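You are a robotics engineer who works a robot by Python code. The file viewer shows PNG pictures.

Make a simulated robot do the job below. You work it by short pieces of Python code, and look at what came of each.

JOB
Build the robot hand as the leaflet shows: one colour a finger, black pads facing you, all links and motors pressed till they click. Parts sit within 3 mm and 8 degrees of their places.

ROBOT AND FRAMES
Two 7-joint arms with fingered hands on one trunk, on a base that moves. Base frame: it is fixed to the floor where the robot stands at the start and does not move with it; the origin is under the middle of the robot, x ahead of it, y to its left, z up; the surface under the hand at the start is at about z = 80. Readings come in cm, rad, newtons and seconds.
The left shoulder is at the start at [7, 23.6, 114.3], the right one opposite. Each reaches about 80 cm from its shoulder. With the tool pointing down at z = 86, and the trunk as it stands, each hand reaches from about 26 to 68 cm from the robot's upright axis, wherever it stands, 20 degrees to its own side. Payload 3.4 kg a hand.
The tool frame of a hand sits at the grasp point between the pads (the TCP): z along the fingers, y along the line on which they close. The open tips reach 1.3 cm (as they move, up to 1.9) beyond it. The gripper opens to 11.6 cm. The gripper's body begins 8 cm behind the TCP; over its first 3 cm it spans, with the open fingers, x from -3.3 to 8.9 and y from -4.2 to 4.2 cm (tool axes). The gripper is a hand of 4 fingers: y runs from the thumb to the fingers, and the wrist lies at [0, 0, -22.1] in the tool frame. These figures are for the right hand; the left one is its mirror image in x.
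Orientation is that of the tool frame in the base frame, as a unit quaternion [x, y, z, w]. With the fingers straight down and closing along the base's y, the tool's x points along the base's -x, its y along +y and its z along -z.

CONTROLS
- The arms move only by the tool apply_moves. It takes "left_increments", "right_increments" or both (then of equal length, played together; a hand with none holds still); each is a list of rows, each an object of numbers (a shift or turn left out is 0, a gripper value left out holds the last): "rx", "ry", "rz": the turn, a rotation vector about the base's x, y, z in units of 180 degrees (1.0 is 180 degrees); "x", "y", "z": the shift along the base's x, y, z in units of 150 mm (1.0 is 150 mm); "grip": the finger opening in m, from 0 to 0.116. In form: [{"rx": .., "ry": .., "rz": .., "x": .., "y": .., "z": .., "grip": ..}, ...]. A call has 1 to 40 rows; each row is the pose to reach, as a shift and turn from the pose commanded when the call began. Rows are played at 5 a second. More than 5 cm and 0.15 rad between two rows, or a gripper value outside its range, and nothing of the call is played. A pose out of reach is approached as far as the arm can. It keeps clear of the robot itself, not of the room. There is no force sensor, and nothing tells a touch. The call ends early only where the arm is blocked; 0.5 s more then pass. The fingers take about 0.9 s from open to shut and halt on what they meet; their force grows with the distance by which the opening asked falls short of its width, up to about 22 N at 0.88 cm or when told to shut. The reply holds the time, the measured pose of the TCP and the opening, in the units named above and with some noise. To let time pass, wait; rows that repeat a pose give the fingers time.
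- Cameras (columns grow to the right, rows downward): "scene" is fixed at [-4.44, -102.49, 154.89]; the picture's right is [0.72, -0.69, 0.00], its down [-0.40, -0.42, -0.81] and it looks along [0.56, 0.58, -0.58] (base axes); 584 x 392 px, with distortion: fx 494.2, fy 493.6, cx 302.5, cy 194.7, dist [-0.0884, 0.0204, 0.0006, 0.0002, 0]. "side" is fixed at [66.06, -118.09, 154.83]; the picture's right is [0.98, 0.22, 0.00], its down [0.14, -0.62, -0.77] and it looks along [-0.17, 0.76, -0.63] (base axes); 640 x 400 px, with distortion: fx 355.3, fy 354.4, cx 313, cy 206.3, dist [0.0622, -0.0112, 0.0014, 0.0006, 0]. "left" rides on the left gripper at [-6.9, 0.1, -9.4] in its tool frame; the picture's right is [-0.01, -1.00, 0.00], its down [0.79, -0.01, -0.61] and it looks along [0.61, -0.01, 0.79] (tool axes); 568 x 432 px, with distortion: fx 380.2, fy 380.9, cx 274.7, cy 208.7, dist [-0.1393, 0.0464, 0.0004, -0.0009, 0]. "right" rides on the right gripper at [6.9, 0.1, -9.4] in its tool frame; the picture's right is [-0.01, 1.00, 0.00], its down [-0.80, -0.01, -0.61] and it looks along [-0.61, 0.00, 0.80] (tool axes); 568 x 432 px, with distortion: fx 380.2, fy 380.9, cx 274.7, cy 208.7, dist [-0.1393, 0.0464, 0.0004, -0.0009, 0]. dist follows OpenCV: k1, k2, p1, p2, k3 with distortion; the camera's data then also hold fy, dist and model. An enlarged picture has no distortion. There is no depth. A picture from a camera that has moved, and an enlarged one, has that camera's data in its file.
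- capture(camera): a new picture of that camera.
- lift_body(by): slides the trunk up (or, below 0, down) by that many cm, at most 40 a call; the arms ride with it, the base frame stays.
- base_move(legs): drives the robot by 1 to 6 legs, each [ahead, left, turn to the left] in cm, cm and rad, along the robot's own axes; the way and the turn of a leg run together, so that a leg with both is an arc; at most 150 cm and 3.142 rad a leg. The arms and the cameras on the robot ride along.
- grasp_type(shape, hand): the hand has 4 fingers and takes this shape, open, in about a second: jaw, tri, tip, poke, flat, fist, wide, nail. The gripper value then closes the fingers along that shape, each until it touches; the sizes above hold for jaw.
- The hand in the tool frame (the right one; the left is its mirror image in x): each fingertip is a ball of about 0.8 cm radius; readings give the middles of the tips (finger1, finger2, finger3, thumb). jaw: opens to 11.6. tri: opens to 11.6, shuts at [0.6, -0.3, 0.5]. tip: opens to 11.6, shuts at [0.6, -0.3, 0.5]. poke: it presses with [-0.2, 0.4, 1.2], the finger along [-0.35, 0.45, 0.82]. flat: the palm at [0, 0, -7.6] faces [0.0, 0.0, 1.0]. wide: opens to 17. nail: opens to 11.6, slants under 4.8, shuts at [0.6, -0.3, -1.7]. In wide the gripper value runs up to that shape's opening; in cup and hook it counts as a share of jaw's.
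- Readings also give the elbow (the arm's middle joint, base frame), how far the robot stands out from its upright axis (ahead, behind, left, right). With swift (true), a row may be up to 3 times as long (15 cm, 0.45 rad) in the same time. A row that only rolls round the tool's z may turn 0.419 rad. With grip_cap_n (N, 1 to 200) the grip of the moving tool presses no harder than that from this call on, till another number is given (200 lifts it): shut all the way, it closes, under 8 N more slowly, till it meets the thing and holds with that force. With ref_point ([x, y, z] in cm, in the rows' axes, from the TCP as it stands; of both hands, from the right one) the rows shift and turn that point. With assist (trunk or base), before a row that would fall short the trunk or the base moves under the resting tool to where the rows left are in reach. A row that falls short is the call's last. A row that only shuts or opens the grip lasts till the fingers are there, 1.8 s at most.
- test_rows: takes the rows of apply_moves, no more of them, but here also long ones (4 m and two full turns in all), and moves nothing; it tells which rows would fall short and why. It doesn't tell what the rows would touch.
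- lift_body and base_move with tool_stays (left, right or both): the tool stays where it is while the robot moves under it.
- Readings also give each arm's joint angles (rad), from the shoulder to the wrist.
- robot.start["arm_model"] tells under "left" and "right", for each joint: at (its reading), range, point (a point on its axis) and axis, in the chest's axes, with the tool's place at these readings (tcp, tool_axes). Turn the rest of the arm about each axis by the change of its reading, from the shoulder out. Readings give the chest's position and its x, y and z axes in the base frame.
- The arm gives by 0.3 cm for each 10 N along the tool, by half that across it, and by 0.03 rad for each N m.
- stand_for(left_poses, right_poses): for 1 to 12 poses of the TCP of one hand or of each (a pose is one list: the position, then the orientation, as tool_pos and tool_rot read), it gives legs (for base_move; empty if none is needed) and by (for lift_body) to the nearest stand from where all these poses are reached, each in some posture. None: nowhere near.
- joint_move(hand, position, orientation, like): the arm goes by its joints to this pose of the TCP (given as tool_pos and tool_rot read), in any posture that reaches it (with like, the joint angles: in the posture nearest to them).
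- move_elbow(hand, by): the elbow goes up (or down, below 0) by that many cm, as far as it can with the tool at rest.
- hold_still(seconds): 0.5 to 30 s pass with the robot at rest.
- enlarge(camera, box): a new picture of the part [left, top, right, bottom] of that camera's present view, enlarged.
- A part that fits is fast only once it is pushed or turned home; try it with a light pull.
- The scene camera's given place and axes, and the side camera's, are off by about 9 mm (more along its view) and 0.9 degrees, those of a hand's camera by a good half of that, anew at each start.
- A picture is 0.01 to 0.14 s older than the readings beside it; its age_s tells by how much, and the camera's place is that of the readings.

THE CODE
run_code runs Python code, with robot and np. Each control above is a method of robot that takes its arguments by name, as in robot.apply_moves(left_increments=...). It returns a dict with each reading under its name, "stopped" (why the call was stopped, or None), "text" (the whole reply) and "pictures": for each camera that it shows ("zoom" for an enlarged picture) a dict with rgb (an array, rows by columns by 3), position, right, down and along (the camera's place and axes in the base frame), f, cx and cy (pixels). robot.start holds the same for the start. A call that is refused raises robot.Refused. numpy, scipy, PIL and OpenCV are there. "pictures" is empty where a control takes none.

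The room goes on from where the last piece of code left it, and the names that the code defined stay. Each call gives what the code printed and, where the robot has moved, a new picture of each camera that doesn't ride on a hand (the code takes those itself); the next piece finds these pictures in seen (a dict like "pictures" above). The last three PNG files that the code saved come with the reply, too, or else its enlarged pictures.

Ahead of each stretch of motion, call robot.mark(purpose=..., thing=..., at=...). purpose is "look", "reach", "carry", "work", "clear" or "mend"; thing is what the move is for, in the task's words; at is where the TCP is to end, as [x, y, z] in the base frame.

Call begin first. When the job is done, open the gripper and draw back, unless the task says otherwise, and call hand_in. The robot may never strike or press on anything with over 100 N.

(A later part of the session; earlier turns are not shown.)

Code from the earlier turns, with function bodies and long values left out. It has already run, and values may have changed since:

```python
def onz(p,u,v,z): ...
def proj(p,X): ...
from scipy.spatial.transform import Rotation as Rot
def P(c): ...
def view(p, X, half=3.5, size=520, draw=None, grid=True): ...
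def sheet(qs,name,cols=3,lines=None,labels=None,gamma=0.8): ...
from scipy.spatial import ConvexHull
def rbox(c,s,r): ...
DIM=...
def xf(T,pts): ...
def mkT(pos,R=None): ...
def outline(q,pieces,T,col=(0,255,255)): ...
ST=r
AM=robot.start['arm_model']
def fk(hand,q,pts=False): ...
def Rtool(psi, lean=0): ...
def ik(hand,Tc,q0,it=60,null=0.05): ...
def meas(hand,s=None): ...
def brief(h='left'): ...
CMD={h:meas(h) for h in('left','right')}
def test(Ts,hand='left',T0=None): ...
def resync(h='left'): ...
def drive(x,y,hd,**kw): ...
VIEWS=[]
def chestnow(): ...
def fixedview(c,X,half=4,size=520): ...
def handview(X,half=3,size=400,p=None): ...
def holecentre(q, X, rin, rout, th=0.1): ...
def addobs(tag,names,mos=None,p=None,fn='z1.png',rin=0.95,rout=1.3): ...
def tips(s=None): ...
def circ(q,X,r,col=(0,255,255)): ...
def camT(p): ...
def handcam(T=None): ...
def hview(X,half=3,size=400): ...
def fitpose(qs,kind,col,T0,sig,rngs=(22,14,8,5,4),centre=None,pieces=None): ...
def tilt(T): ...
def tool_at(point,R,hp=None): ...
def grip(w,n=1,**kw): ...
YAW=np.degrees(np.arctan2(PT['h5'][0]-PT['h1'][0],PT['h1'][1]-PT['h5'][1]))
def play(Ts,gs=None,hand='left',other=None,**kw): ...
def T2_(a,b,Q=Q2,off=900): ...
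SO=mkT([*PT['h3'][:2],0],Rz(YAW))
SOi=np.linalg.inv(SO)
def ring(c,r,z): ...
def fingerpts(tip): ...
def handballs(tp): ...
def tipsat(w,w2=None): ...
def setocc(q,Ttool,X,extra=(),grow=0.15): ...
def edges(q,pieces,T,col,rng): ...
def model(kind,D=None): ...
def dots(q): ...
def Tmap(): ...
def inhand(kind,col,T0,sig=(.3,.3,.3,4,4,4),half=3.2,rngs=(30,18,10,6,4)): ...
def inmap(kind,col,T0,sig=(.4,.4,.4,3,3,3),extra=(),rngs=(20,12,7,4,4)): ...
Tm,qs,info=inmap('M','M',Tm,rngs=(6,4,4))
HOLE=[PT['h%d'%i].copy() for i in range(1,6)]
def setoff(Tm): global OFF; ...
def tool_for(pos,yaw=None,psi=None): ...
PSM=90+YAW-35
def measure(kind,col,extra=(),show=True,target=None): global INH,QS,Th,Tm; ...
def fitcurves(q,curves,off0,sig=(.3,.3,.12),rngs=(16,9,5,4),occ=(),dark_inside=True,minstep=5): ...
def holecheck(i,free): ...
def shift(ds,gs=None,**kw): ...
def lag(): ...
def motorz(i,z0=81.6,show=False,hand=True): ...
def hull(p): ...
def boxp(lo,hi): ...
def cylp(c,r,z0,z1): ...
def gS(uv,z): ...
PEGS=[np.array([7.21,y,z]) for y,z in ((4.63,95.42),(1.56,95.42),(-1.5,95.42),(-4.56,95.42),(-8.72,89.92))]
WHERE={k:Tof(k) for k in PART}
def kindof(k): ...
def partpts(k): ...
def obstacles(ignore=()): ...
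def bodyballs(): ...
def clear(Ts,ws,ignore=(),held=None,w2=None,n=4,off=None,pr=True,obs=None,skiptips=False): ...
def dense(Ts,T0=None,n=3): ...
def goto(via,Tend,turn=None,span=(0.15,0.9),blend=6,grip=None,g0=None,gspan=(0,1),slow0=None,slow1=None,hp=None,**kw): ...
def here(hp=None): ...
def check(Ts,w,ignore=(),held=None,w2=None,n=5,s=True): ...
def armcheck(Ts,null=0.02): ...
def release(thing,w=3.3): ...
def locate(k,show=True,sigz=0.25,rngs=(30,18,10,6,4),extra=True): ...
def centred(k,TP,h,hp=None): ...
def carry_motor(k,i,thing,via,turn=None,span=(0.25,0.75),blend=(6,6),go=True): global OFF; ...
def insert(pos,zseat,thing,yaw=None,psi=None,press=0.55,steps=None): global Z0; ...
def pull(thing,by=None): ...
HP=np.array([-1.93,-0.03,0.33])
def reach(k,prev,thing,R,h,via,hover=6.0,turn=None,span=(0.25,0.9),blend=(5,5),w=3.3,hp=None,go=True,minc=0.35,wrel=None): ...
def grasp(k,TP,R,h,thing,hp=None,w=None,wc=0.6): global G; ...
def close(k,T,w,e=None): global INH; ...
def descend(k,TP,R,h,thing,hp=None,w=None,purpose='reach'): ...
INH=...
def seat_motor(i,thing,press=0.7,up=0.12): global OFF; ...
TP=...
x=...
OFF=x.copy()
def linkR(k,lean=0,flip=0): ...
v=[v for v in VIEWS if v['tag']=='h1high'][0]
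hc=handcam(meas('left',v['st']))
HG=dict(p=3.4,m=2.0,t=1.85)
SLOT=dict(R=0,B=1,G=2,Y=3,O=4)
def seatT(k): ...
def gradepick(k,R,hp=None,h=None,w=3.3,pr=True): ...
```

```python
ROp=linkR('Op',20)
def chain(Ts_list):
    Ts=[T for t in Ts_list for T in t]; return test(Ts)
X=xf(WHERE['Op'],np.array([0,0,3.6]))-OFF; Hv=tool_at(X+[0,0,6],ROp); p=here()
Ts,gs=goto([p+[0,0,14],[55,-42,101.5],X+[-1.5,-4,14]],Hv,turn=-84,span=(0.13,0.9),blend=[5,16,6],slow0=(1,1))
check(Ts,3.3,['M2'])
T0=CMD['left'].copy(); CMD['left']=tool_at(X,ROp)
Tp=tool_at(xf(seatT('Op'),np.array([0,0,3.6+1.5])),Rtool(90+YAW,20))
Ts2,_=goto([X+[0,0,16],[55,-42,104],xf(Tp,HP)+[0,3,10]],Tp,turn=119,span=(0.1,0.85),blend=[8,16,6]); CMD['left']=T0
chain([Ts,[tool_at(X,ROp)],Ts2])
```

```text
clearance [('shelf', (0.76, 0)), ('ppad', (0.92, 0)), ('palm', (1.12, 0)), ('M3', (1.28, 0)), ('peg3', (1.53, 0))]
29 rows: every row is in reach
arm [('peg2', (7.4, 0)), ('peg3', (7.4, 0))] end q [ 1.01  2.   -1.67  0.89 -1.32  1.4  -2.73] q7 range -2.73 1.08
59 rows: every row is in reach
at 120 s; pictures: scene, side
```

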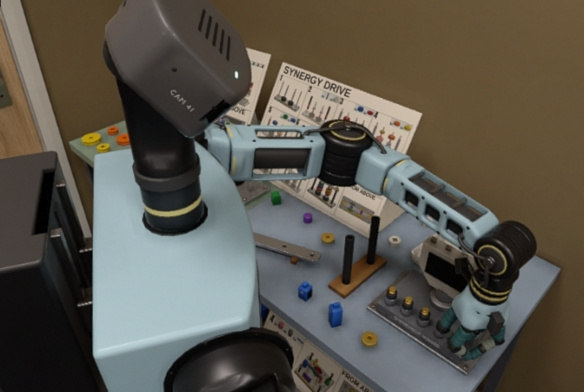

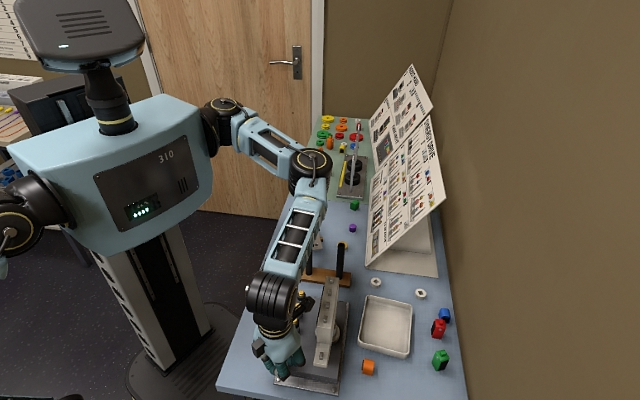

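```python
robot.mark(purpose='clear',thing='fifth motor',at=(meas('left')[:3,3]+[0,0,8]).round(1).tolist())
grip(3.3); p=here(); Ts,gs=goto([],mkT(CMD['left'][:3,3]+[0,0,8],CMD['left'][:3,:3]),slow0=(1,1)); play(Ts)
zs=[motorz(i,hand=True) for i in range(5)]; motorz(4,show=True)
if max(zs)<81.67:
    TP=reach('Op',None,'orange base link',ROp,3.6,lambda p,c:[p+[0,0,7],[55,-42,101.5],c+[-1.5,-4,9]],hover=4.6,turn=-84,blend=(5,16,6),span=(0.06,0.9),w=3.5,minc=0.25)
```

```text
motor 1 [ 0.01  0.01 81.62] [(159, 0.3), (102, 0.6)]
motor 2 [ 0.02  0.02 81.62] [(157, 0.3), (23, 0.3)]
motor 3 [-0.02 -0.01 81.66] [(157, 0.3), (0, None)]
motor 4 [ 0.    0.02 81.63] [(161, 0.3), (43, 1.0)]
motor 5 [ 0.01  0.02 81.62] [(142, 0.4), (33, 0.3)]
motor 5 [ 0.01  0.02 81.62] [(142, 0.4), (33, 0.3)]
clearance [("Op'", (1.85, 80)), ('rod1', (1.86, 76)), ('palm', (2.22, 6)), ('Op', (2.78, 80)), ('ppad', (2.8, 7))]
27 rows: every row is in reach
arm [('rod1', (9.2, 26)), ('rod2', (9.2, 26))] end q [ 1.03  1.98 -1.72  0.88 -1.31  1.37 -2.73] q7 range -2.73 1.08
t 129.8 left [42.7   9.41 89.15] psi/lean/side [-26.38  19.95  -0.18] w 3.4 q [ 1.22  2.   -1.73  0.9  -1.47  1.44 -2.71] elbow [29.22, -15.95, 117.09] base [9.9, -61.53, -0.435] chest z 114.45
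Op pos [43.93  8.42 80.13] yaw -116.5 tilt(x,y) [-0. -0.] [(200, 0.4)] OFF here [-0.15  0.09 -0.13]
at 130 s; pictures: scene, side, z1.png
```

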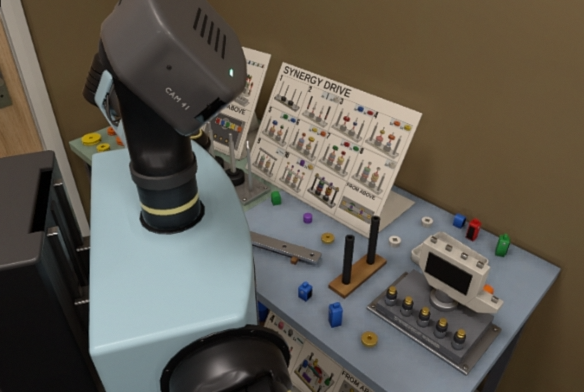

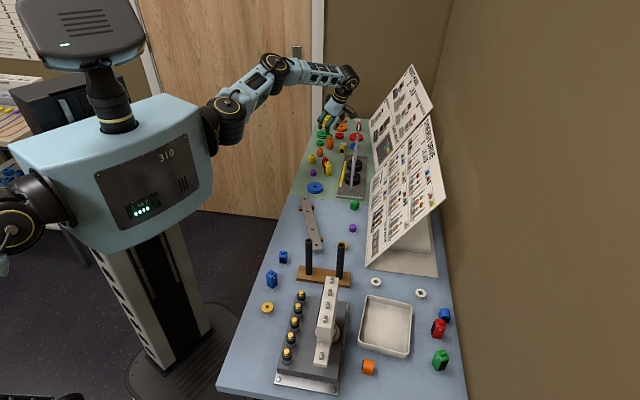

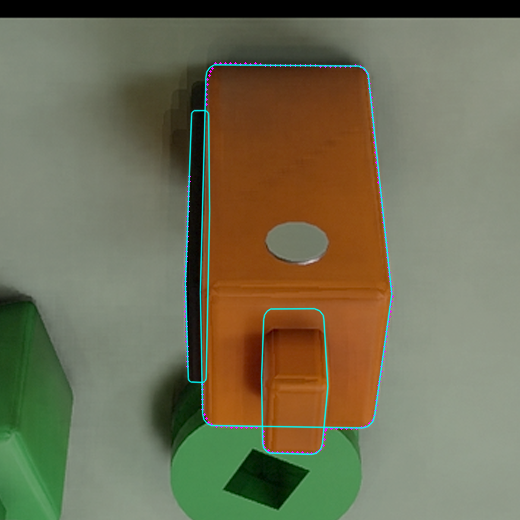

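```python
def yawof(T): return np.degrees(np.arctan2(T[1,0],T[0,0]))
ok=grasp('Op',TP,Rtool(yawof(TP)+90,20),3.5,'orange base link'); brief()
```

```text
clearance [("Gm'", (0.54, 11)), ('Gm', (0.99, 11)), ("Om'", (1.15, 11)), ('Om', (1.23, 11))]
off centre (tool) [0.05 0.19 0.09] [(219, 0.4)] pos [43.95  8.44 80.14] yaw -116.8 tilt(x,y) [0. 0.]
held pos [43.91  8.42 80.22] yaw -116.3 tilt(x,y) [0.9 0.8] [(167, 0.5)] w 1.26 [[-1.84, 1.89, 0.54], [1.9, 0.62, 0.07], [1.9, -0.54, 0.03], [-1.78, -1.35, 0.44]]
t 132.0 left [42.43  9.12 84.68] psi/lean/side [-26.79  19.92   0.11] w 1.26 q [ 1.3   1.97 -1.91  0.9  -1.43  1.33 -2.68] elbow [29.81, -15.64, 115.65] base [9.9, -61.53, -0.435] chest z 114.29
at 132 s; pictures: scene, side, z1.png, z2.png
```

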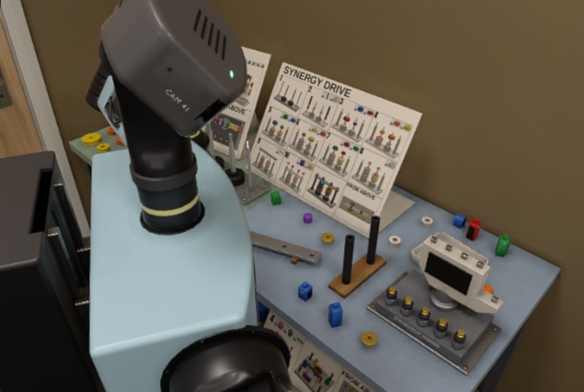

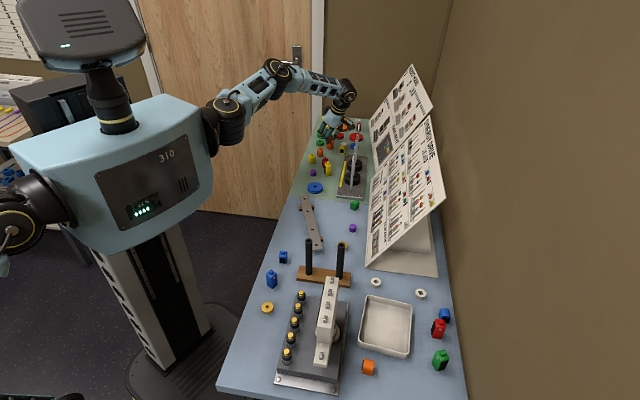

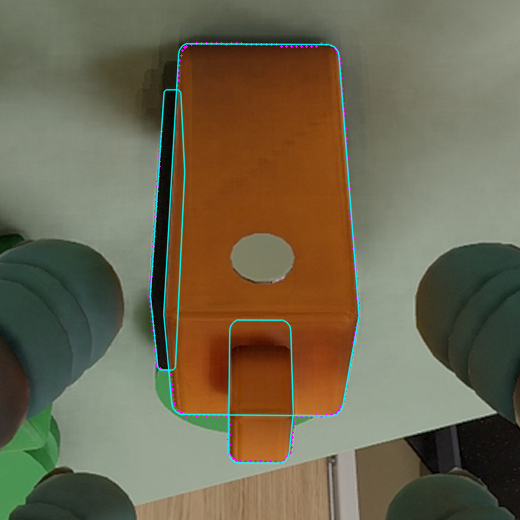

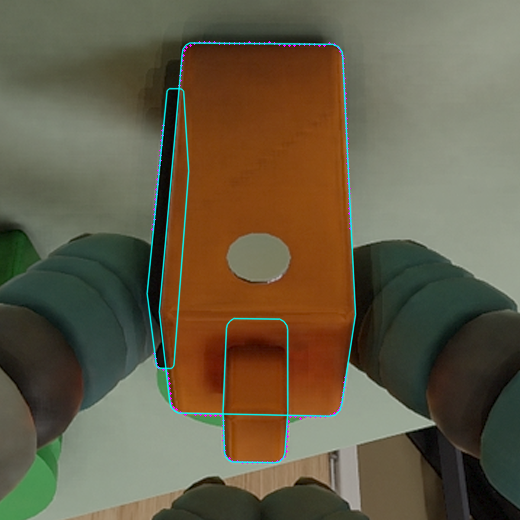

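```python
OFFP=np.array([-0.3,-0.1,-0.15])
def others(k):
    ex=[xf(T,p) for kk,T in WHERE.items() if T is not None and kk!=k and np.linalg.norm(T[:3,3]-seatT(k)[:3,3])<14 for p in partpts(kk)]
    return ex
def carry_link(k,thing,via,turn=None,span=(0.1,0.85),blend=(8,16,6),go=True,gap=0.65,minc=0.3,hp=None):
    global OFF
    hp=HP if hp is None else hp
    OFF=OFFP.copy(); S=seatT(k); H=tool_for(S[:3,3]+[0,0,0.93+gap],yaw=YAW); c=xf(H,hp)
    Ts,gs=goto(via(here(hp),c),H,turn=turn,span=span,blend=list(blend),slow0=(1,0.9),slow1=(1.5,1.0),hp=hp)
    D=dense(Ts); a=clear(D[6:],1.9,[k],held=(k,INH),w2=0,n=5); ok=test(Ts); armcheck(Ts)
    if go and ok and a[0][1][0]>minc:
        robot.mark(purpose='carry',thing=thing,at=(H[:3,3]-[0,0,0.93+gap]).round(1).tolist())
        play(Ts,gs); WHERE[k]=None; brief(); measure(k[1],k[0],extra=others(k),target=S[:3,3]); return True
carry_link('Op','orange base link',lambda p,c:[p+[0,0,17],[55,-42,104],c+[0,0,10]],turn=119)
```

```text
clearance [('peg5', (0.65, 89)), ('palm', (1.02, 89)), ('shelf', (1.58, 89)), ('peg4', (1.86, 78)), ('rod1', (2.08, 0))]
32 rows: every row is in reach
arm [('rod1', (5.3, 0)), ('rod2', (7.2, 0))] end q [-1.1   2.57  1.41  1.61 -1.39  1.14  1.65] q7 range -2.7 1.65
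t 140.1 left [ 59.67 -86.1   96.33] psi/lean/side [91.64 19.46  0.53] w 1.2 q [ 1.35  0.26 -1.15  1.33 -1.83  1.52  1.45] elbow [52.02, -49.91, 109.47] base [9.9, -61.53, -0.435] chest z 114.35
hand pos [ 59.54 -84.39  91.86] yaw 1.6 tilt(x,y) [1.1 0.2] [(112, 0.4)] | map pos [ 59.16 -84.6   91.65] yaw 1.6 tilt(x,y) [ 1.1 -0.4] [(146, 0.4), (42, 0.7)] | OFF [-0.37 -0.23 -0.21] | in tool [-2.45  0.02  1.76]
error to target [-0.03 -0.11  1.73]
at 140 s; pictures: scene, side, z1.png
```

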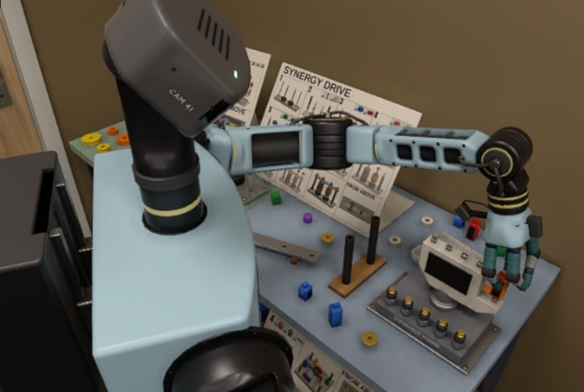

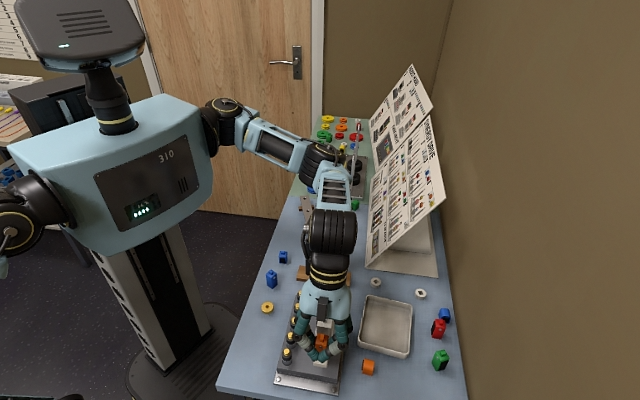

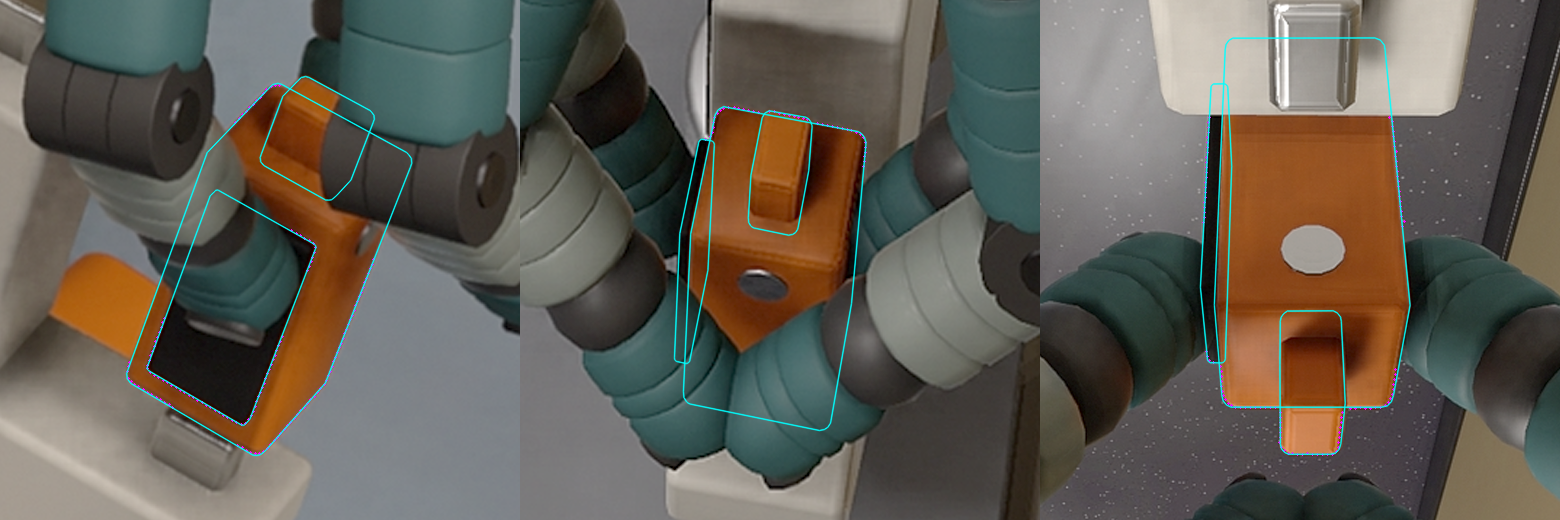

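```python
pegm=[('s',rbox([0,0,0.465],[0.68,1.08,0.93],0.1))]; qs=[];ls={}; PF=[]
for i,p in enumerate(PEGS):
    T0=SO@mkT(p); qq=[view(P(c),T0[:3,3]+[0,0,.45],1.3,300) for c in 'SD']
    T,info=fitpose(qq,'p','O',T0,[.2,.2,.2,.01,.01,.01],rngs=(10,6,4,4),pieces=pegm); PF.append(xf(SOi,T[:3,3])); print(PF[-1],info)
    for q in qq: ls[len(qs)]=outline(q,pegm,T); qs.append(dots(q))
order=[0,2,4,6,8,1,3,5,7,9]
sheet([qs[i] for i in order],'z1.png',cols=5,lines={j:ls[i] for j,i in enumerate(order)},gamma=0.7)
```

```text
[ 7.21  4.61 95.4 ] [(96, 0.6), (91, 0.8)]
[ 7.21  1.54 95.41] [(97, 0.5), (90, 0.7)]
[ 7.21 -1.52 95.41] [(98, 0.6), (91, 0.9)]
[ 7.21 -4.6  95.41] [(98, 0.4), (92, 1.0)]
[ 7.2  -8.79 89.91] [(96, 0.2), (92, 1.0)]
at 140 s; pictures: z1.png
```

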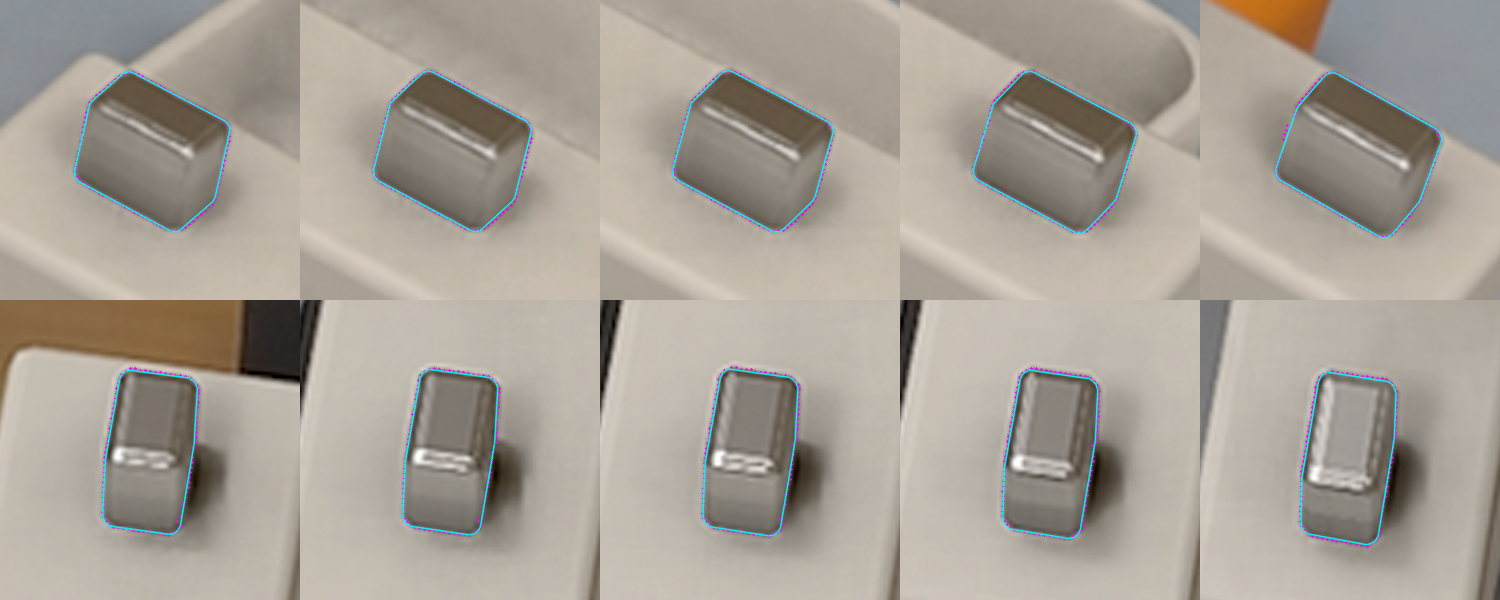

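```python
PEGS=[np.array([7.21,p[1],p[2]]) for p in PF]
def fuse():
    global INH,OFF
    Rm_=meas('left')[:3,:3].T@Tm[:3,:3]; rv=Rot.from_matrix(INH[:3,:3].T@Rm_).as_rotvec()*0.7
    INH=mkT(INH[:3,3],INH[:3,:3]@Rot.from_rotvec(rv).as_matrix()); OFF=Tm[:3,3]-(meas('left')@INH)[:3,3]
def linkpose(k,T0=None,show=True,hand=True,sig=(.2,.2,.3,2,2,2),rngs=(16,9,5,4),fn='z1.png'):
    S=seatT(k); T0=S if T0 is None else T0; h=dict(p=5.5,m=3.9,t=2.8)[k[1]]; X=xf(T0,np.array([0,0,h/2-0.4])); qs=[fixedview(c,X,max(2.6,h*0.62),520) for c in 'SD']
    for q in qs:
        if hand: setocc(q,Tmap(),X,others(k))
        else: q['_occ']=[ConvexHull(proj(q,b)).equations for b in others(k) if (b.mean(0)-X)@q['along']<0]
    T,info=fitpose(qs,k[1],k[0],T0,sig,rngs); D=np.linalg.inv(S)@T
    print(k,'from its seat:',tilt(D),info)
    if show: sheet([dots(q) for q in qs],fn,cols=2,lines={j:outline(q,model(k[1]),T) for j,q in enumerate(qs)},gamma=0.7)
    return T,D[:3,3]
k='Op'; fuse(); S=seatT(k); resync(); z0=Tm[2,3]-S[2,3]
Ts=[tool_for(S[:3,3]+[0,0,z],yaw=YAW) for z in (z0-0.2,1.15,0.85,0.55,0.3)]
robot.mark(purpose='work',thing='orange base link',at=(Ts[-1][:3,3]-[0,0,0.3]).round(1).tolist())
play(Ts); print(lag()); T,d=linkpose(k,mkT(S[:3,3]+[0,0,0.3],S[:3,:3]))
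```

```text
[-0.06  0.15  0.1 ]
Op from its seat: pos [-0.03  0.02  0.42] yaw -0.0 tilt(x,y) [-0.4  0.5] [(175, 0.3), (47, 1.0)]
at 141 s; pictures: scene, side, z1.png
```

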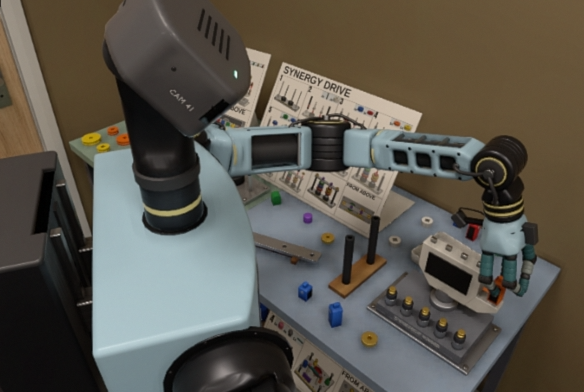

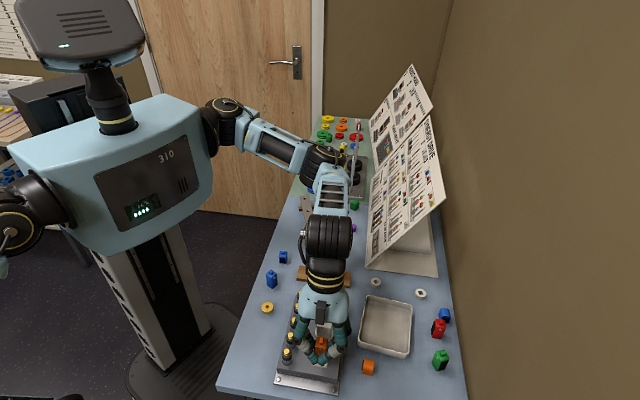

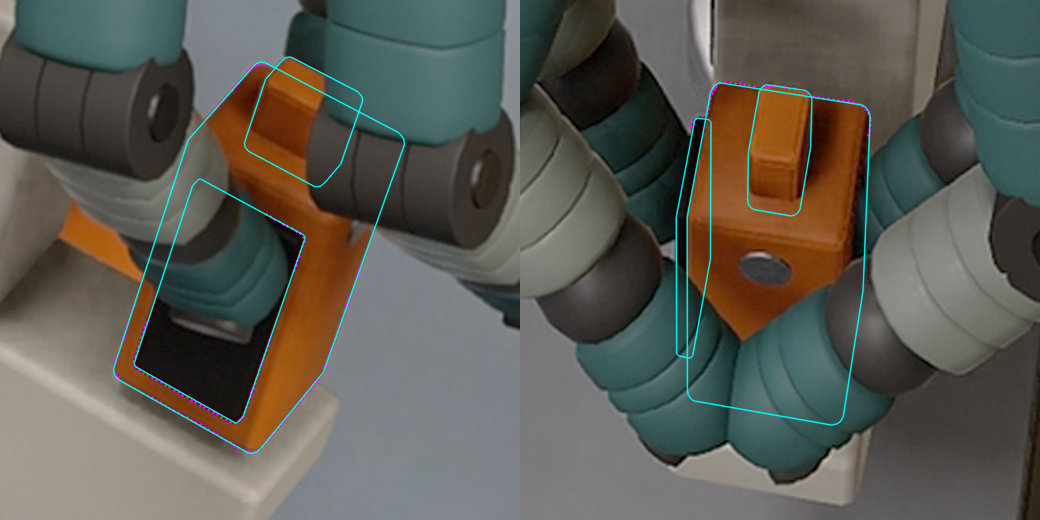

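```python
robot.mark(purpose='work',thing='orange base link',at=(meas('left')[:3,3]-[0,0,0.45]).round(1).tolist())
shift([[0,0,-0.35],[0,0,-0.7],[0,0,-0.97]]); print(lag(),ST['left_width']); T,d=linkpose(k)
```

```text
[-0.    0.03  0.56] 1.27
Op from its seat: pos [-0.  -0.   0.1] yaw -0.1 tilt(x,y) [0. 0.] [(163, 0.4), (49, 0.8)]
at 142 s; pictures: scene, side, z1.png
```

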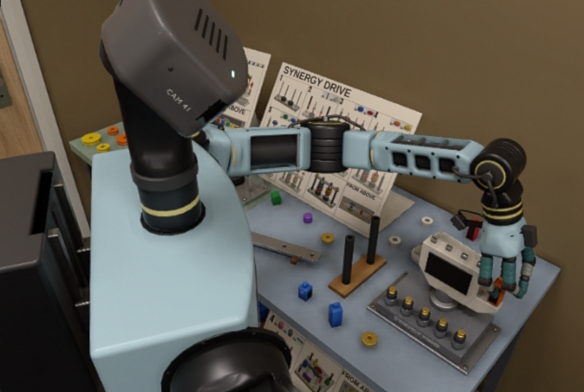

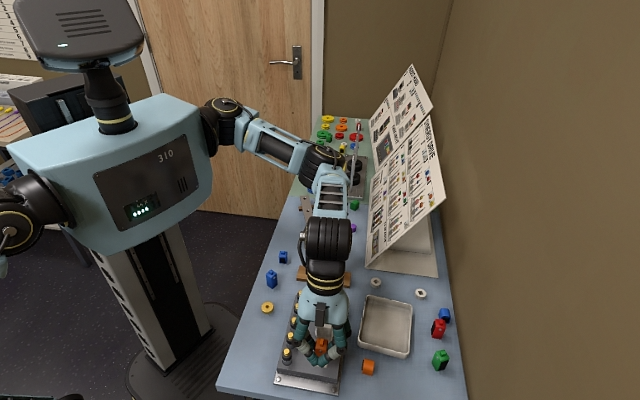

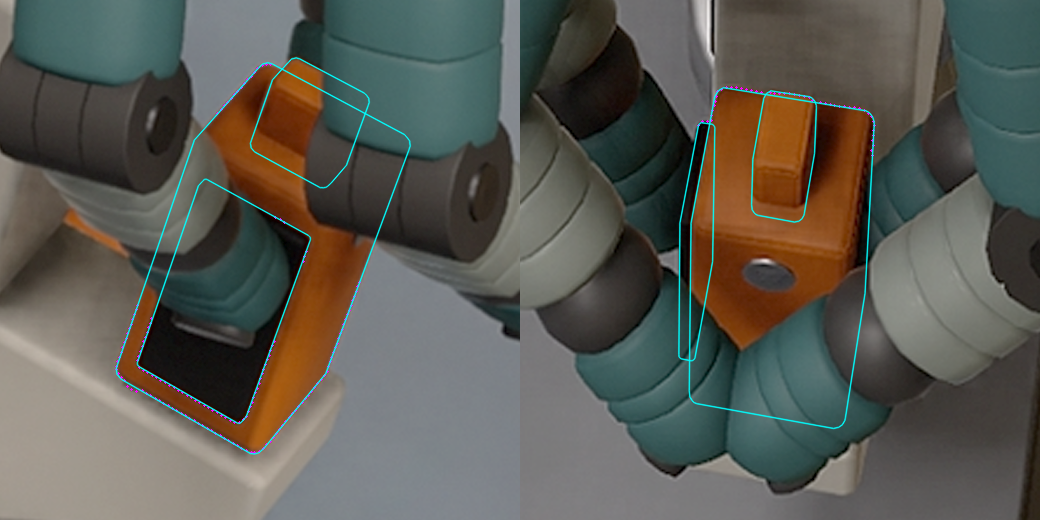

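```python
pull('orange base link',by=0.8); T,d=linkpose(k)
```

```text
pulled: lag [-0.09 -0.04 -0.08] hand rose 0.16
Op from its seat: pos [-0.  -0.   0.1] yaw -0.0 tilt(x,y) [0. 0.] [(170, 0.4), (49, 0.9)]
at 143 s; pictures: scene, side, z1.png
```

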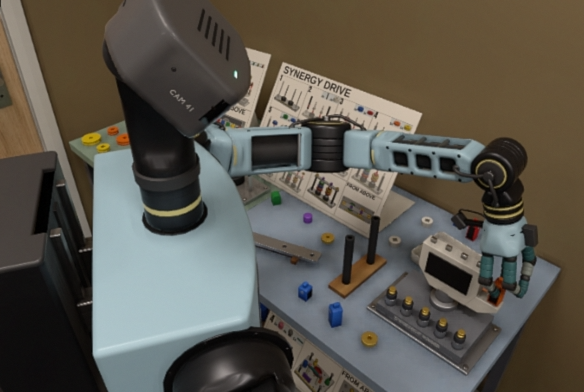

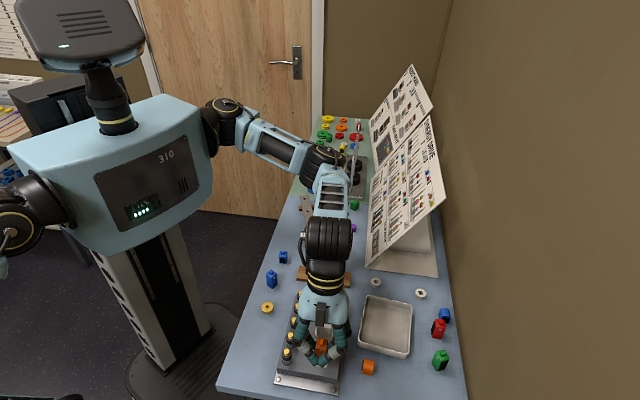

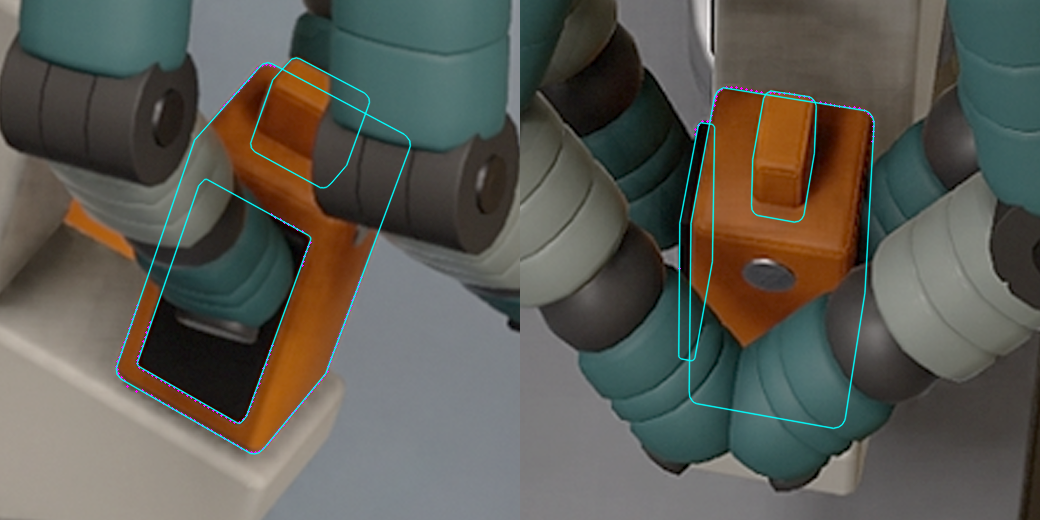

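```python
robot.mark(purpose='work',thing='orange base link, light pull',at=(meas('left')[:3,3]+[0,0,0.1]).round(1).tolist())
shift([[0,0,0.15]]); print(lag(),meas('left')[:3,3]); T,d=linkpose(k)
```

```text
[-0.09 -0.03 -0.21] [ 59.55 -86.08  94.67]
Op from its seat: pos [-0.   0.   0.1] yaw -0.0 tilt(x,y) [0. 0.] [(170, 0.4), (48, 0.8)]
at 144 s; pictures: scene, side, z1.png
```

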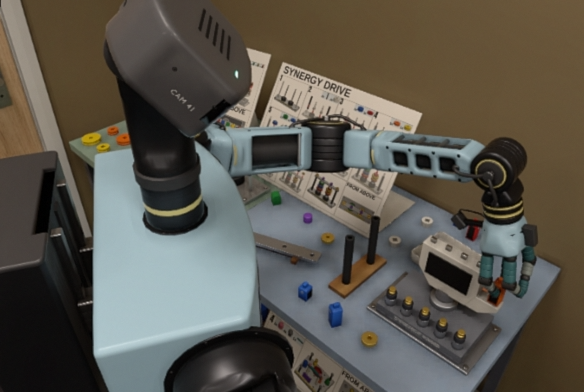

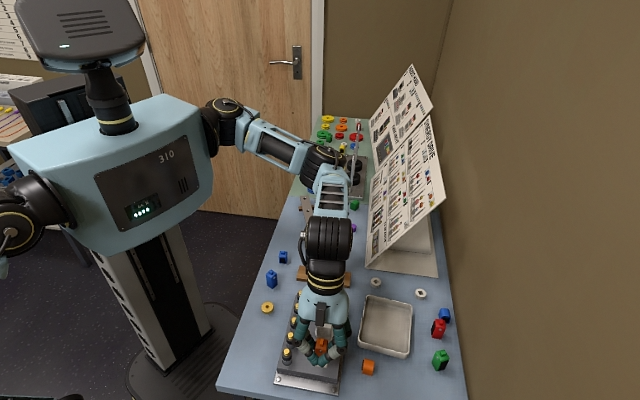

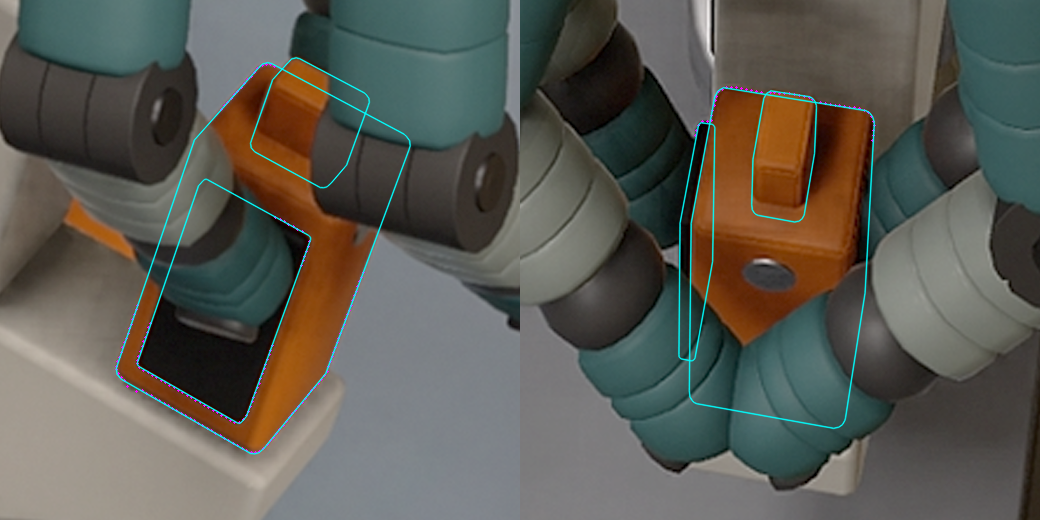

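```python
WHERE['Op']=T.copy(); GAP=0.10
for p in PEGS: p[2]+=GAP
def release(thing,w=3.3,relief=0.2):
    robot.mark(purpose='clear',thing=thing,at=meas('left')[:3,3].round(1).tolist()); shift([[0,0,-relief]],[w])
def dry(k,R,h,via1,turn1,via2,turn2,hp=None,span1=(0.2,0.9),span2=(0.15,0.85),b1=(5,6,6),b2=(6,6,6),hover=4.6,w=3.4,ign=()):
    hp=HP if hp is None else hp
    X=xf(WHERE[k],np.array([0,0,h]))-OFF; Hv=tool_at(X+[0,0,hover],R,hp); G=tool_at(X,R,hp)
    Ts,gs=goto(via1(here(hp),X+[0,0,hover]),Hv,turn=turn1,span=span1,blend=list(b1),slow0=(1,1),hp=hp)
    clear(dense(Ts+[G]),w,[k]+list(ign))
    T0=CMD['left'].copy(); CMD['left']=G; W=WHERE[k].copy(); W[:3,3]-=OFF; inh=np.linalg.inv(G)@W
    S=seatT(k); S[:3,3]-=OFF; Tp=S@np.linalg.inv(inh); Th_=mkT(Tp[:3,3]+[0,0,1.5],Tp[:3,:3])
    Ts2,_=goto(via2(X,xf(Th_,hp)),Th_,turn=turn2,span=span2,blend=list(b2),hp=hp)
    clear(dense(Ts2)[6:],1.9,[k],held=(k,inh),w2=0); clear([mkT(Tp[:3,3]-[0,0,.2],Tp[:3,:3])],1.9,[k],w2=0); clear([Tp],3.3,[k]); CMD['left']=T0
    ok=chain([Ts,[G],Ts2,[Tp]]); armcheck(Ts+[G]+Ts2+[Tp]); return ok
OFF=OFFP.copy()
for lean in (25,32):
    dry('Rp',linkR('Rp',lean,90),3.3,lambda p,c:[p+[0,0,8.5],c+[-3,-1,12]],90,lambda p,c:[p+[0,0,19],c+[2,0,4]],0,ign=['Op'])
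```

```text
clearance [('wall', (0.57, 56)), ('Bt', (0.78, 59)), ('Gp', (1.11, 59)), ('palm', (1.23, 0))]
clearance [('wall', (0.59, 0)), ('peg1', (0.65, 32)), ('peg2', (1.45, 29)), ('palm', (1.58, 32))]
clearance [('peg1', (1.39, 0)), ('peg2', (1.39, 0)), ('peg3', (2.29, 0)), ('palm', (2.32, 0))]
clearance [('peg1', (1.59, 0)), ('peg2', (1.59, 0)), ('peg3', (2.05, 0)), ('palm', (2.52, 0))]
34 rows: left hand would fall short: row 31, 32, 33, 34 (row 31: joint 6, 7 at its end (1 is at the shoulder); short by 2.4 cm and 0.0 rad; another posture of the arm reaches the last pose; with assist the robot looks for a place from which the rows are in reach)
arm [('peg1', (5.1, 19)), ('tube1', (5.3, 31))] end q [ 1.03  0.4  -0.8   1.89 -2.41  2.01  2.91] q7 range 1.42 3.0
clearance [('Bt', (0.77, 59)), ('wall', (0.78, 56)), ('palm', (1.23, 0)), ('Gp', (1.23, 59))]
clearance [('peg1', (0.65, 32)), ('wall', (0.8, 0)), ('peg2', (1.45, 29)), ('palm', (1.58, 32))]
clearance [('peg1', (1.4, 0)), ('peg2', (1.4, 0)), ('peg3', (2.29, 0)), ('palm', (2.33, 0))]
clearance [('peg1', (1.6, 0)), ('peg2', (1.6, 0)), ('peg3', (2.03, 0)), ('palm', (2.53, 0))]
34 rows: left hand would fall short: row 31, 32, 33, 34 (row 31: joint 6, 7 at its end (1 is at the shoulder); short by 3.3 cm and 0.0 rad; another posture of the arm reaches the last pose; with assist the robot looks for a place from which the rows are in reach)
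arm [('peg1', (3.9, 19)), ('palm', (4.8, 19))] end q [ 1.02  0.42 -0.85  1.97 -2.52  2.01  2.92] q7 range 1.43 3.0
at 144 s; pictures: scene, side
```

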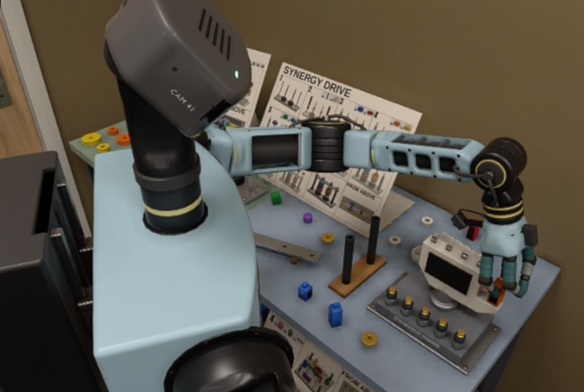

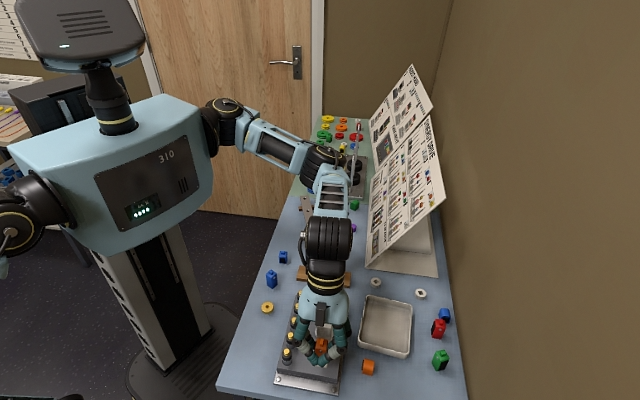

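```python
def selfmotion(Tw,q0,C=None,steps=60):
    C=chestnow() if C is None else C; Tc=np.linalg.inv(C)@Tw; out=[]
    rg=np.array(AM['left']['range']); AM['left']['range']=[[-9,9]]*7
    q,e,P_=ik('left',Tc,q0,it=40,null=0)
    for sgn in (1,-1):
        qq=q.copy(); last=None
        for i in range(steps):
            T,P_,A_=fk('left',qq,True); J=np.vstack([np.cross(A_,T[:3,3]-P_).T/30,A_.T]); n=np.linalg.svd(J)[2][-1]
            if last is None: n=n*sgn*np.sign(n[2] or 1)
            elif n@last<0: n=-n
            last=n; qq,e,P_=ik('left',Tc,qq+0.1*n,it=3,null=0)
            m=np.minimum(qq-rg[:,0],rg[:,1]-qq)
            if i%3==0 and m.min()>-0.15: out.append((sgn*(i+1),qq.copy(),xf(C,P_[3]),m.min()))
    AM['left']['range']=rg.tolist()
    for s,qq,el,m in sorted(out,key=lambda a:a[0]): print(s,qq,el.round(0),round(m,2))
Tp=tool_at(xf(seatT('Rp'),np.array([0,0,3.3]))-OFF,Rtool(180+YAW,28)); selfmotion(Tp,[1.03,0.4,-0.8,1.89,-2.41,2.01,2.91],steps=30)
HF=np.array([1.9,-0.03,0.33])
for lean in (-30,-38):
    print('far pair',lean); dry('Rp',linkR('Rp',lean,-90),3.3,lambda p,c:[p+[0,0,8.5],c+[-3,-1,12]],-90,lambda p,c:[p+[0,0,19],c+[2,0,4]],0,hp=HF,ign=['Op'])
```

```text
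-4 [ 1.25  0.49 -1.07  1.92 -2.27  2.04  3.14] [ 53. -43. 108.] -0.14
-1 [ 1.12  0.41 -0.92  1.92 -2.42  2.14  3.04] [ 52. -45. 105.] -0.13
far pair -30
clearance [('wall', (0.72, 68)), ('Bt', (0.73, 71)), ('palm', (1.23, 0)), ('Gp', (1.24, 71))]
clearance [('peg1', (0.65, 32)), ('wall', (0.73, 0)), ('peg2', (1.45, 29)), ('palm', (1.58, 32))]
clearance [('peg1', (1.39, 0)), ('peg2', (1.39, 0)), ('palm', (2.32, 0)), ('peg3', (2.83, 0))]
clearance [('peg1', (1.59, 0)), ('peg2', (1.59, 0)), ('peg3', (2.03, 0)), ('palm', (2.52, 0))]
38 rows: every row is in reach
arm [('peg1', (4.6, 23)), ('palm', (5.5, 23))] end q [ 1.95  0.57 -1.82  1.95 -1.79  1.55  0.27] q7 range -0.53 1.48
far pair -38
clearance [('Bt', (0.73, 74)), ('wall', (1.01, 71)), ('palm', (1.23, 0)), ('Gp', (1.27, 74))]
clearance [('peg1', (0.65, 32)), ('wall', (1.02, 0)), ('peg2', (1.45, 29)), ('palm', (1.58, 32))]
clearance [('peg1', (1.4, 0)), ('peg2', (1.4, 0)), ('palm', (2.33, 0)), ('peg3', (2.83, 0))]
clearance [('peg1', (1.6, 0)), ('peg2', (1.6, 0)), ('peg3', (2.03, 0)), ('palm', (2.53, 0))]
39 rows: every row is in reach
arm [('palm', (3.4, 24)), ('peg1', (3.6, 24))] end q [ 1.99  0.53 -1.87  2.03 -1.91  1.58  0.38] q7 range -0.35 1.49
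at 144 s; pictures: scene, side
```

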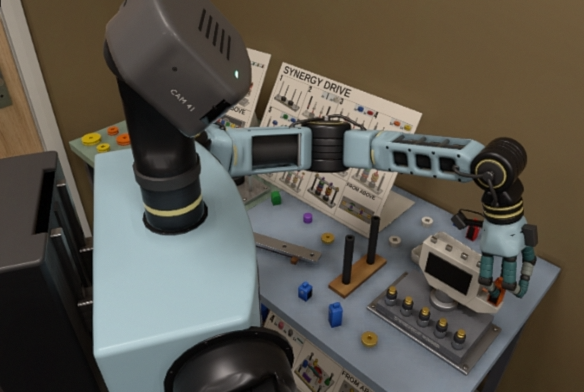

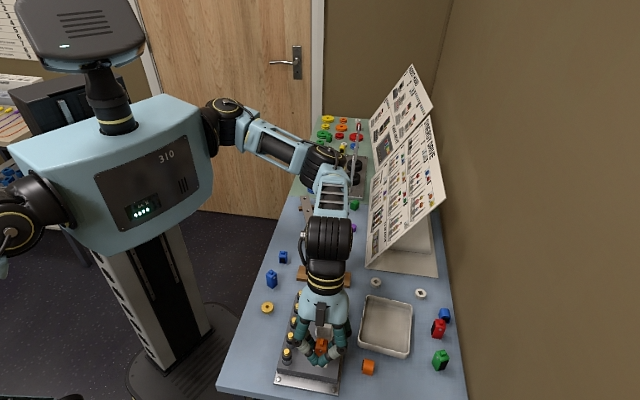

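```python
RRp=linkR('Rp',-35,-90)
TP=reach('Rp',('Op','orange base link'),'red base link',RRp,3.1,lambda p,c:[p+[0,0,9],c+[-4,-1,12]],hover=5.5,turn=-90,blend=(5,7),span=(0.18,0.85),w=3.4,hp=HF,minc=0.3)
linkpose('Op',hand=False,fn='z3.png')
qs=[fixedview(c,[82.6,-68.3,87],8,600) for c in 'SD']
off=WHERE['Rp'][:3,3]-TP[:3,3]
sheet(qs,'z2.png',cols=2,lines={i:[circ(q,X+off,0.8,(255,0,255)) for X in tips()] for i,q in enumerate(qs)},gamma=0.7)
```

```text
clearance [('wall', (0.9, 71)), ('palm', (1.23, 0)), ('ppad', (2.1, 0)), ('peg4', (2.14, 7)), ("Rp'", (2.25, 71))]
clearance [('Op', (0.38, 0))]
24 rows: every row is in reach
arm [('peg1', (7.7, 22)), ('peg2', (7.7, 22))] end q [ 1.59  0.47 -1.83  1.06 -2.02  1.1  -0.32] q7 range -0.32 1.49
t 149.8 left [ 84.14 -67.98  90.28] psi/lean/side [  1.81 -34.69   0.03] w 3.38 q [ 1.46  0.5  -1.58  1.09 -2.19  1.2  -0.38] elbow [53.35, -43.95, 111.91] base [9.9, -61.53, -0.435] chest z 114.43
Rp pos [ 82.88 -68.11  80.33] yaw 1.7 tilt(x,y) [ 0. -0.] [(128, 0.3)] OFF here [-0.26 -0.17 -0.33]
Op from its seat: pos [ 0.   -0.   -0.01] yaw -0.2 tilt(x,y) [-0.1  0. ] [(320, 0.4), (190, 0.4)]
at 150 s; pictures: scene, side, z1.png, z3.png, z2.png
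```

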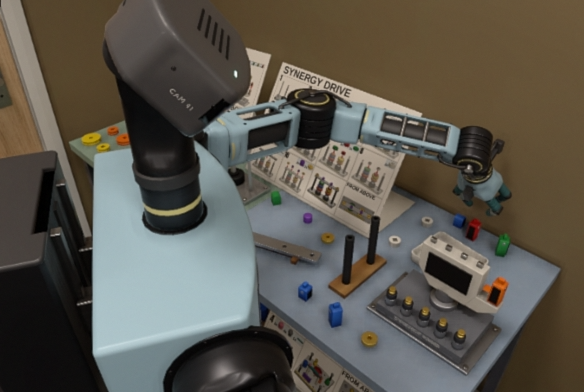

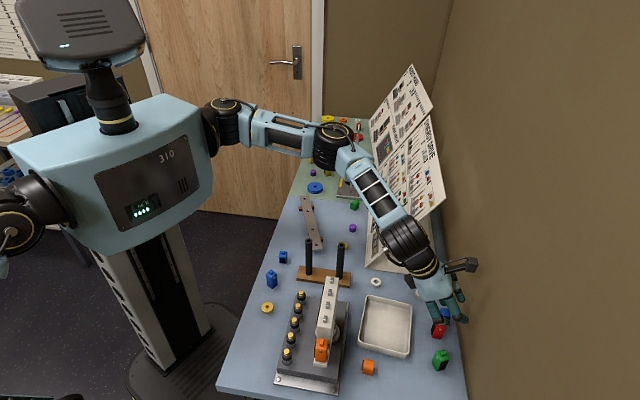

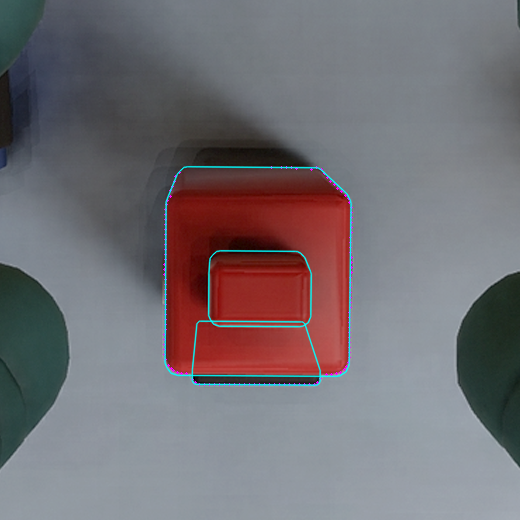

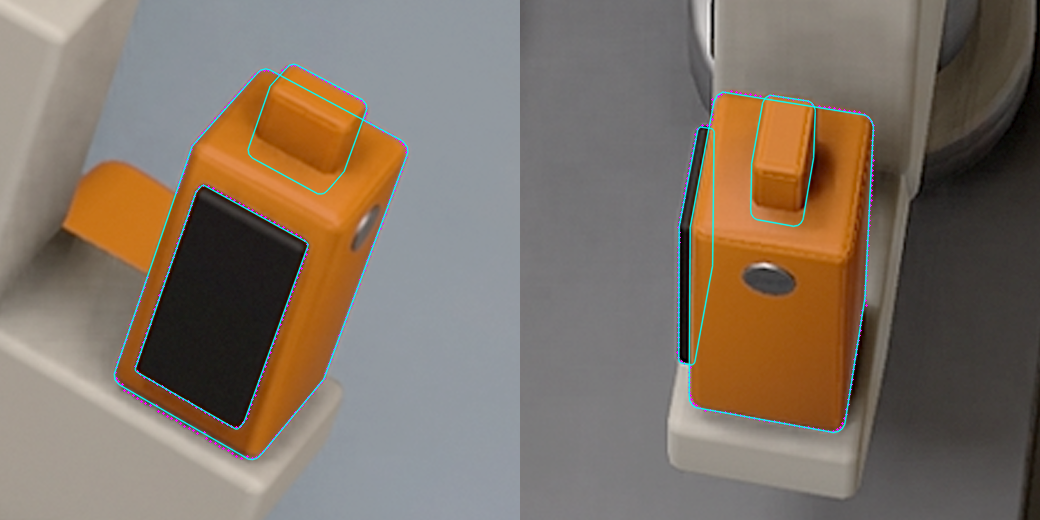

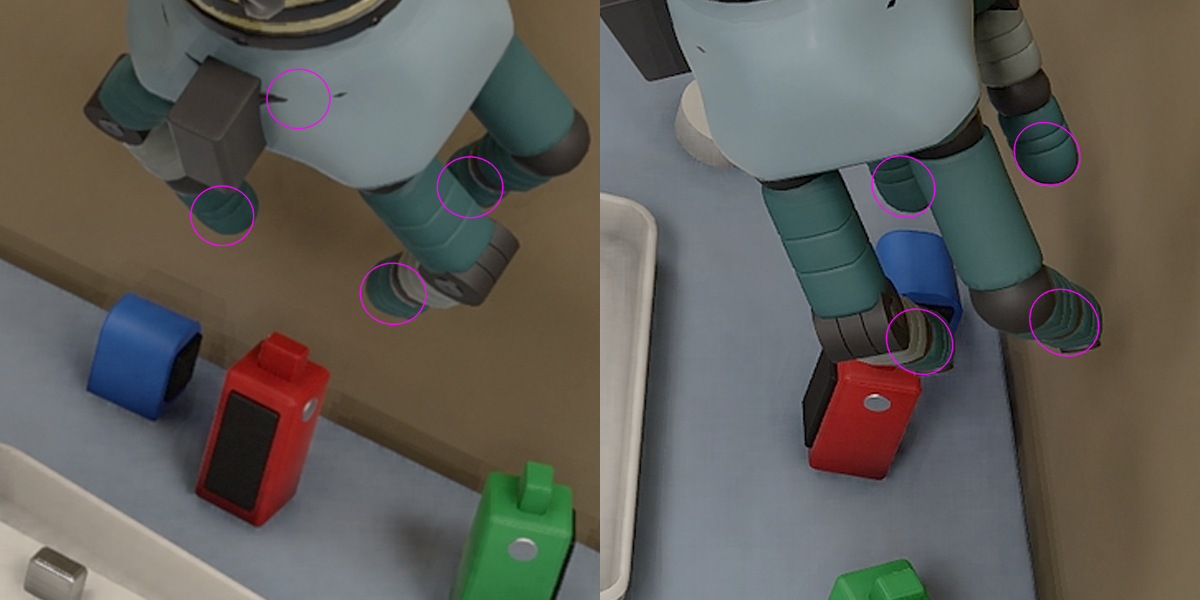

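```python
def inhand(kind,col,T0,sig=(.3,.3,.3,4,4,4),half=3.2,rngs=(30,18,10,6,4)):
    h=dict(M=5.2,p=5.5,m=3.9,t=2.8)[kind]; Tt=meas('left'); W=Tt@T0; X=xf(W,np.array([0,0,h/2+0.2])); q=hview(X,half,520); setocc(q,Tt,X,grow=0.1)
    T,info=fitpose([q],kind,col,W,sig,rngs,centre=xf(Tt,HP)); return np.linalg.inv(Tt)@T,q,T,info
HN=HP.copy(); HP=HF.copy()
ok=grasp('Rp',TP,Rtool(yawof(TP),-35),3.1,'red base link'); brief()
qs=[fixedview(c,[82.6,-68.3,84],5,600) for c in 'SD']; sheet(qs,'z3.png',cols=2,gamma=0.7)
```

```text
clearance [('Bt', (0.71, 14)), ('wall', (0.98, 11)), ('Gp', (1.24, 14)), ("Gp'", (1.42, 14))]
off centre (tool) [-0.01  0.06 -0.1 ] [(131, 0.3)] pos [ 82.85 -68.12  80.17] yaw 1.8 tilt(x,y) [ 0. -0.]
held pos [ 82.8  -68.15  80.16] yaw 1.6 tilt(x,y) [-0.3 -1. ] [(74, 0.4)] w 1.52 [[-1.86, 0.32, -0.07], [1.97, 1.48, 0.34], [1.96, -1.55, 0.43], [-1.84, -0.8, 0.2]]
t 156.5 left [ 84.16 -68.1   84.53] psi/lean/side [  1.82 -35.05  -0.33] w 1.52 q [ 1.37  0.46 -1.61  1.02 -2.24  1.09 -0.33] elbow [52.77, -44.6, 109.21] base [9.9, -61.53, -0.435] chest z 114.43
at 159 s; pictures: scene, side, z1.png, z2.png, z3.png
```

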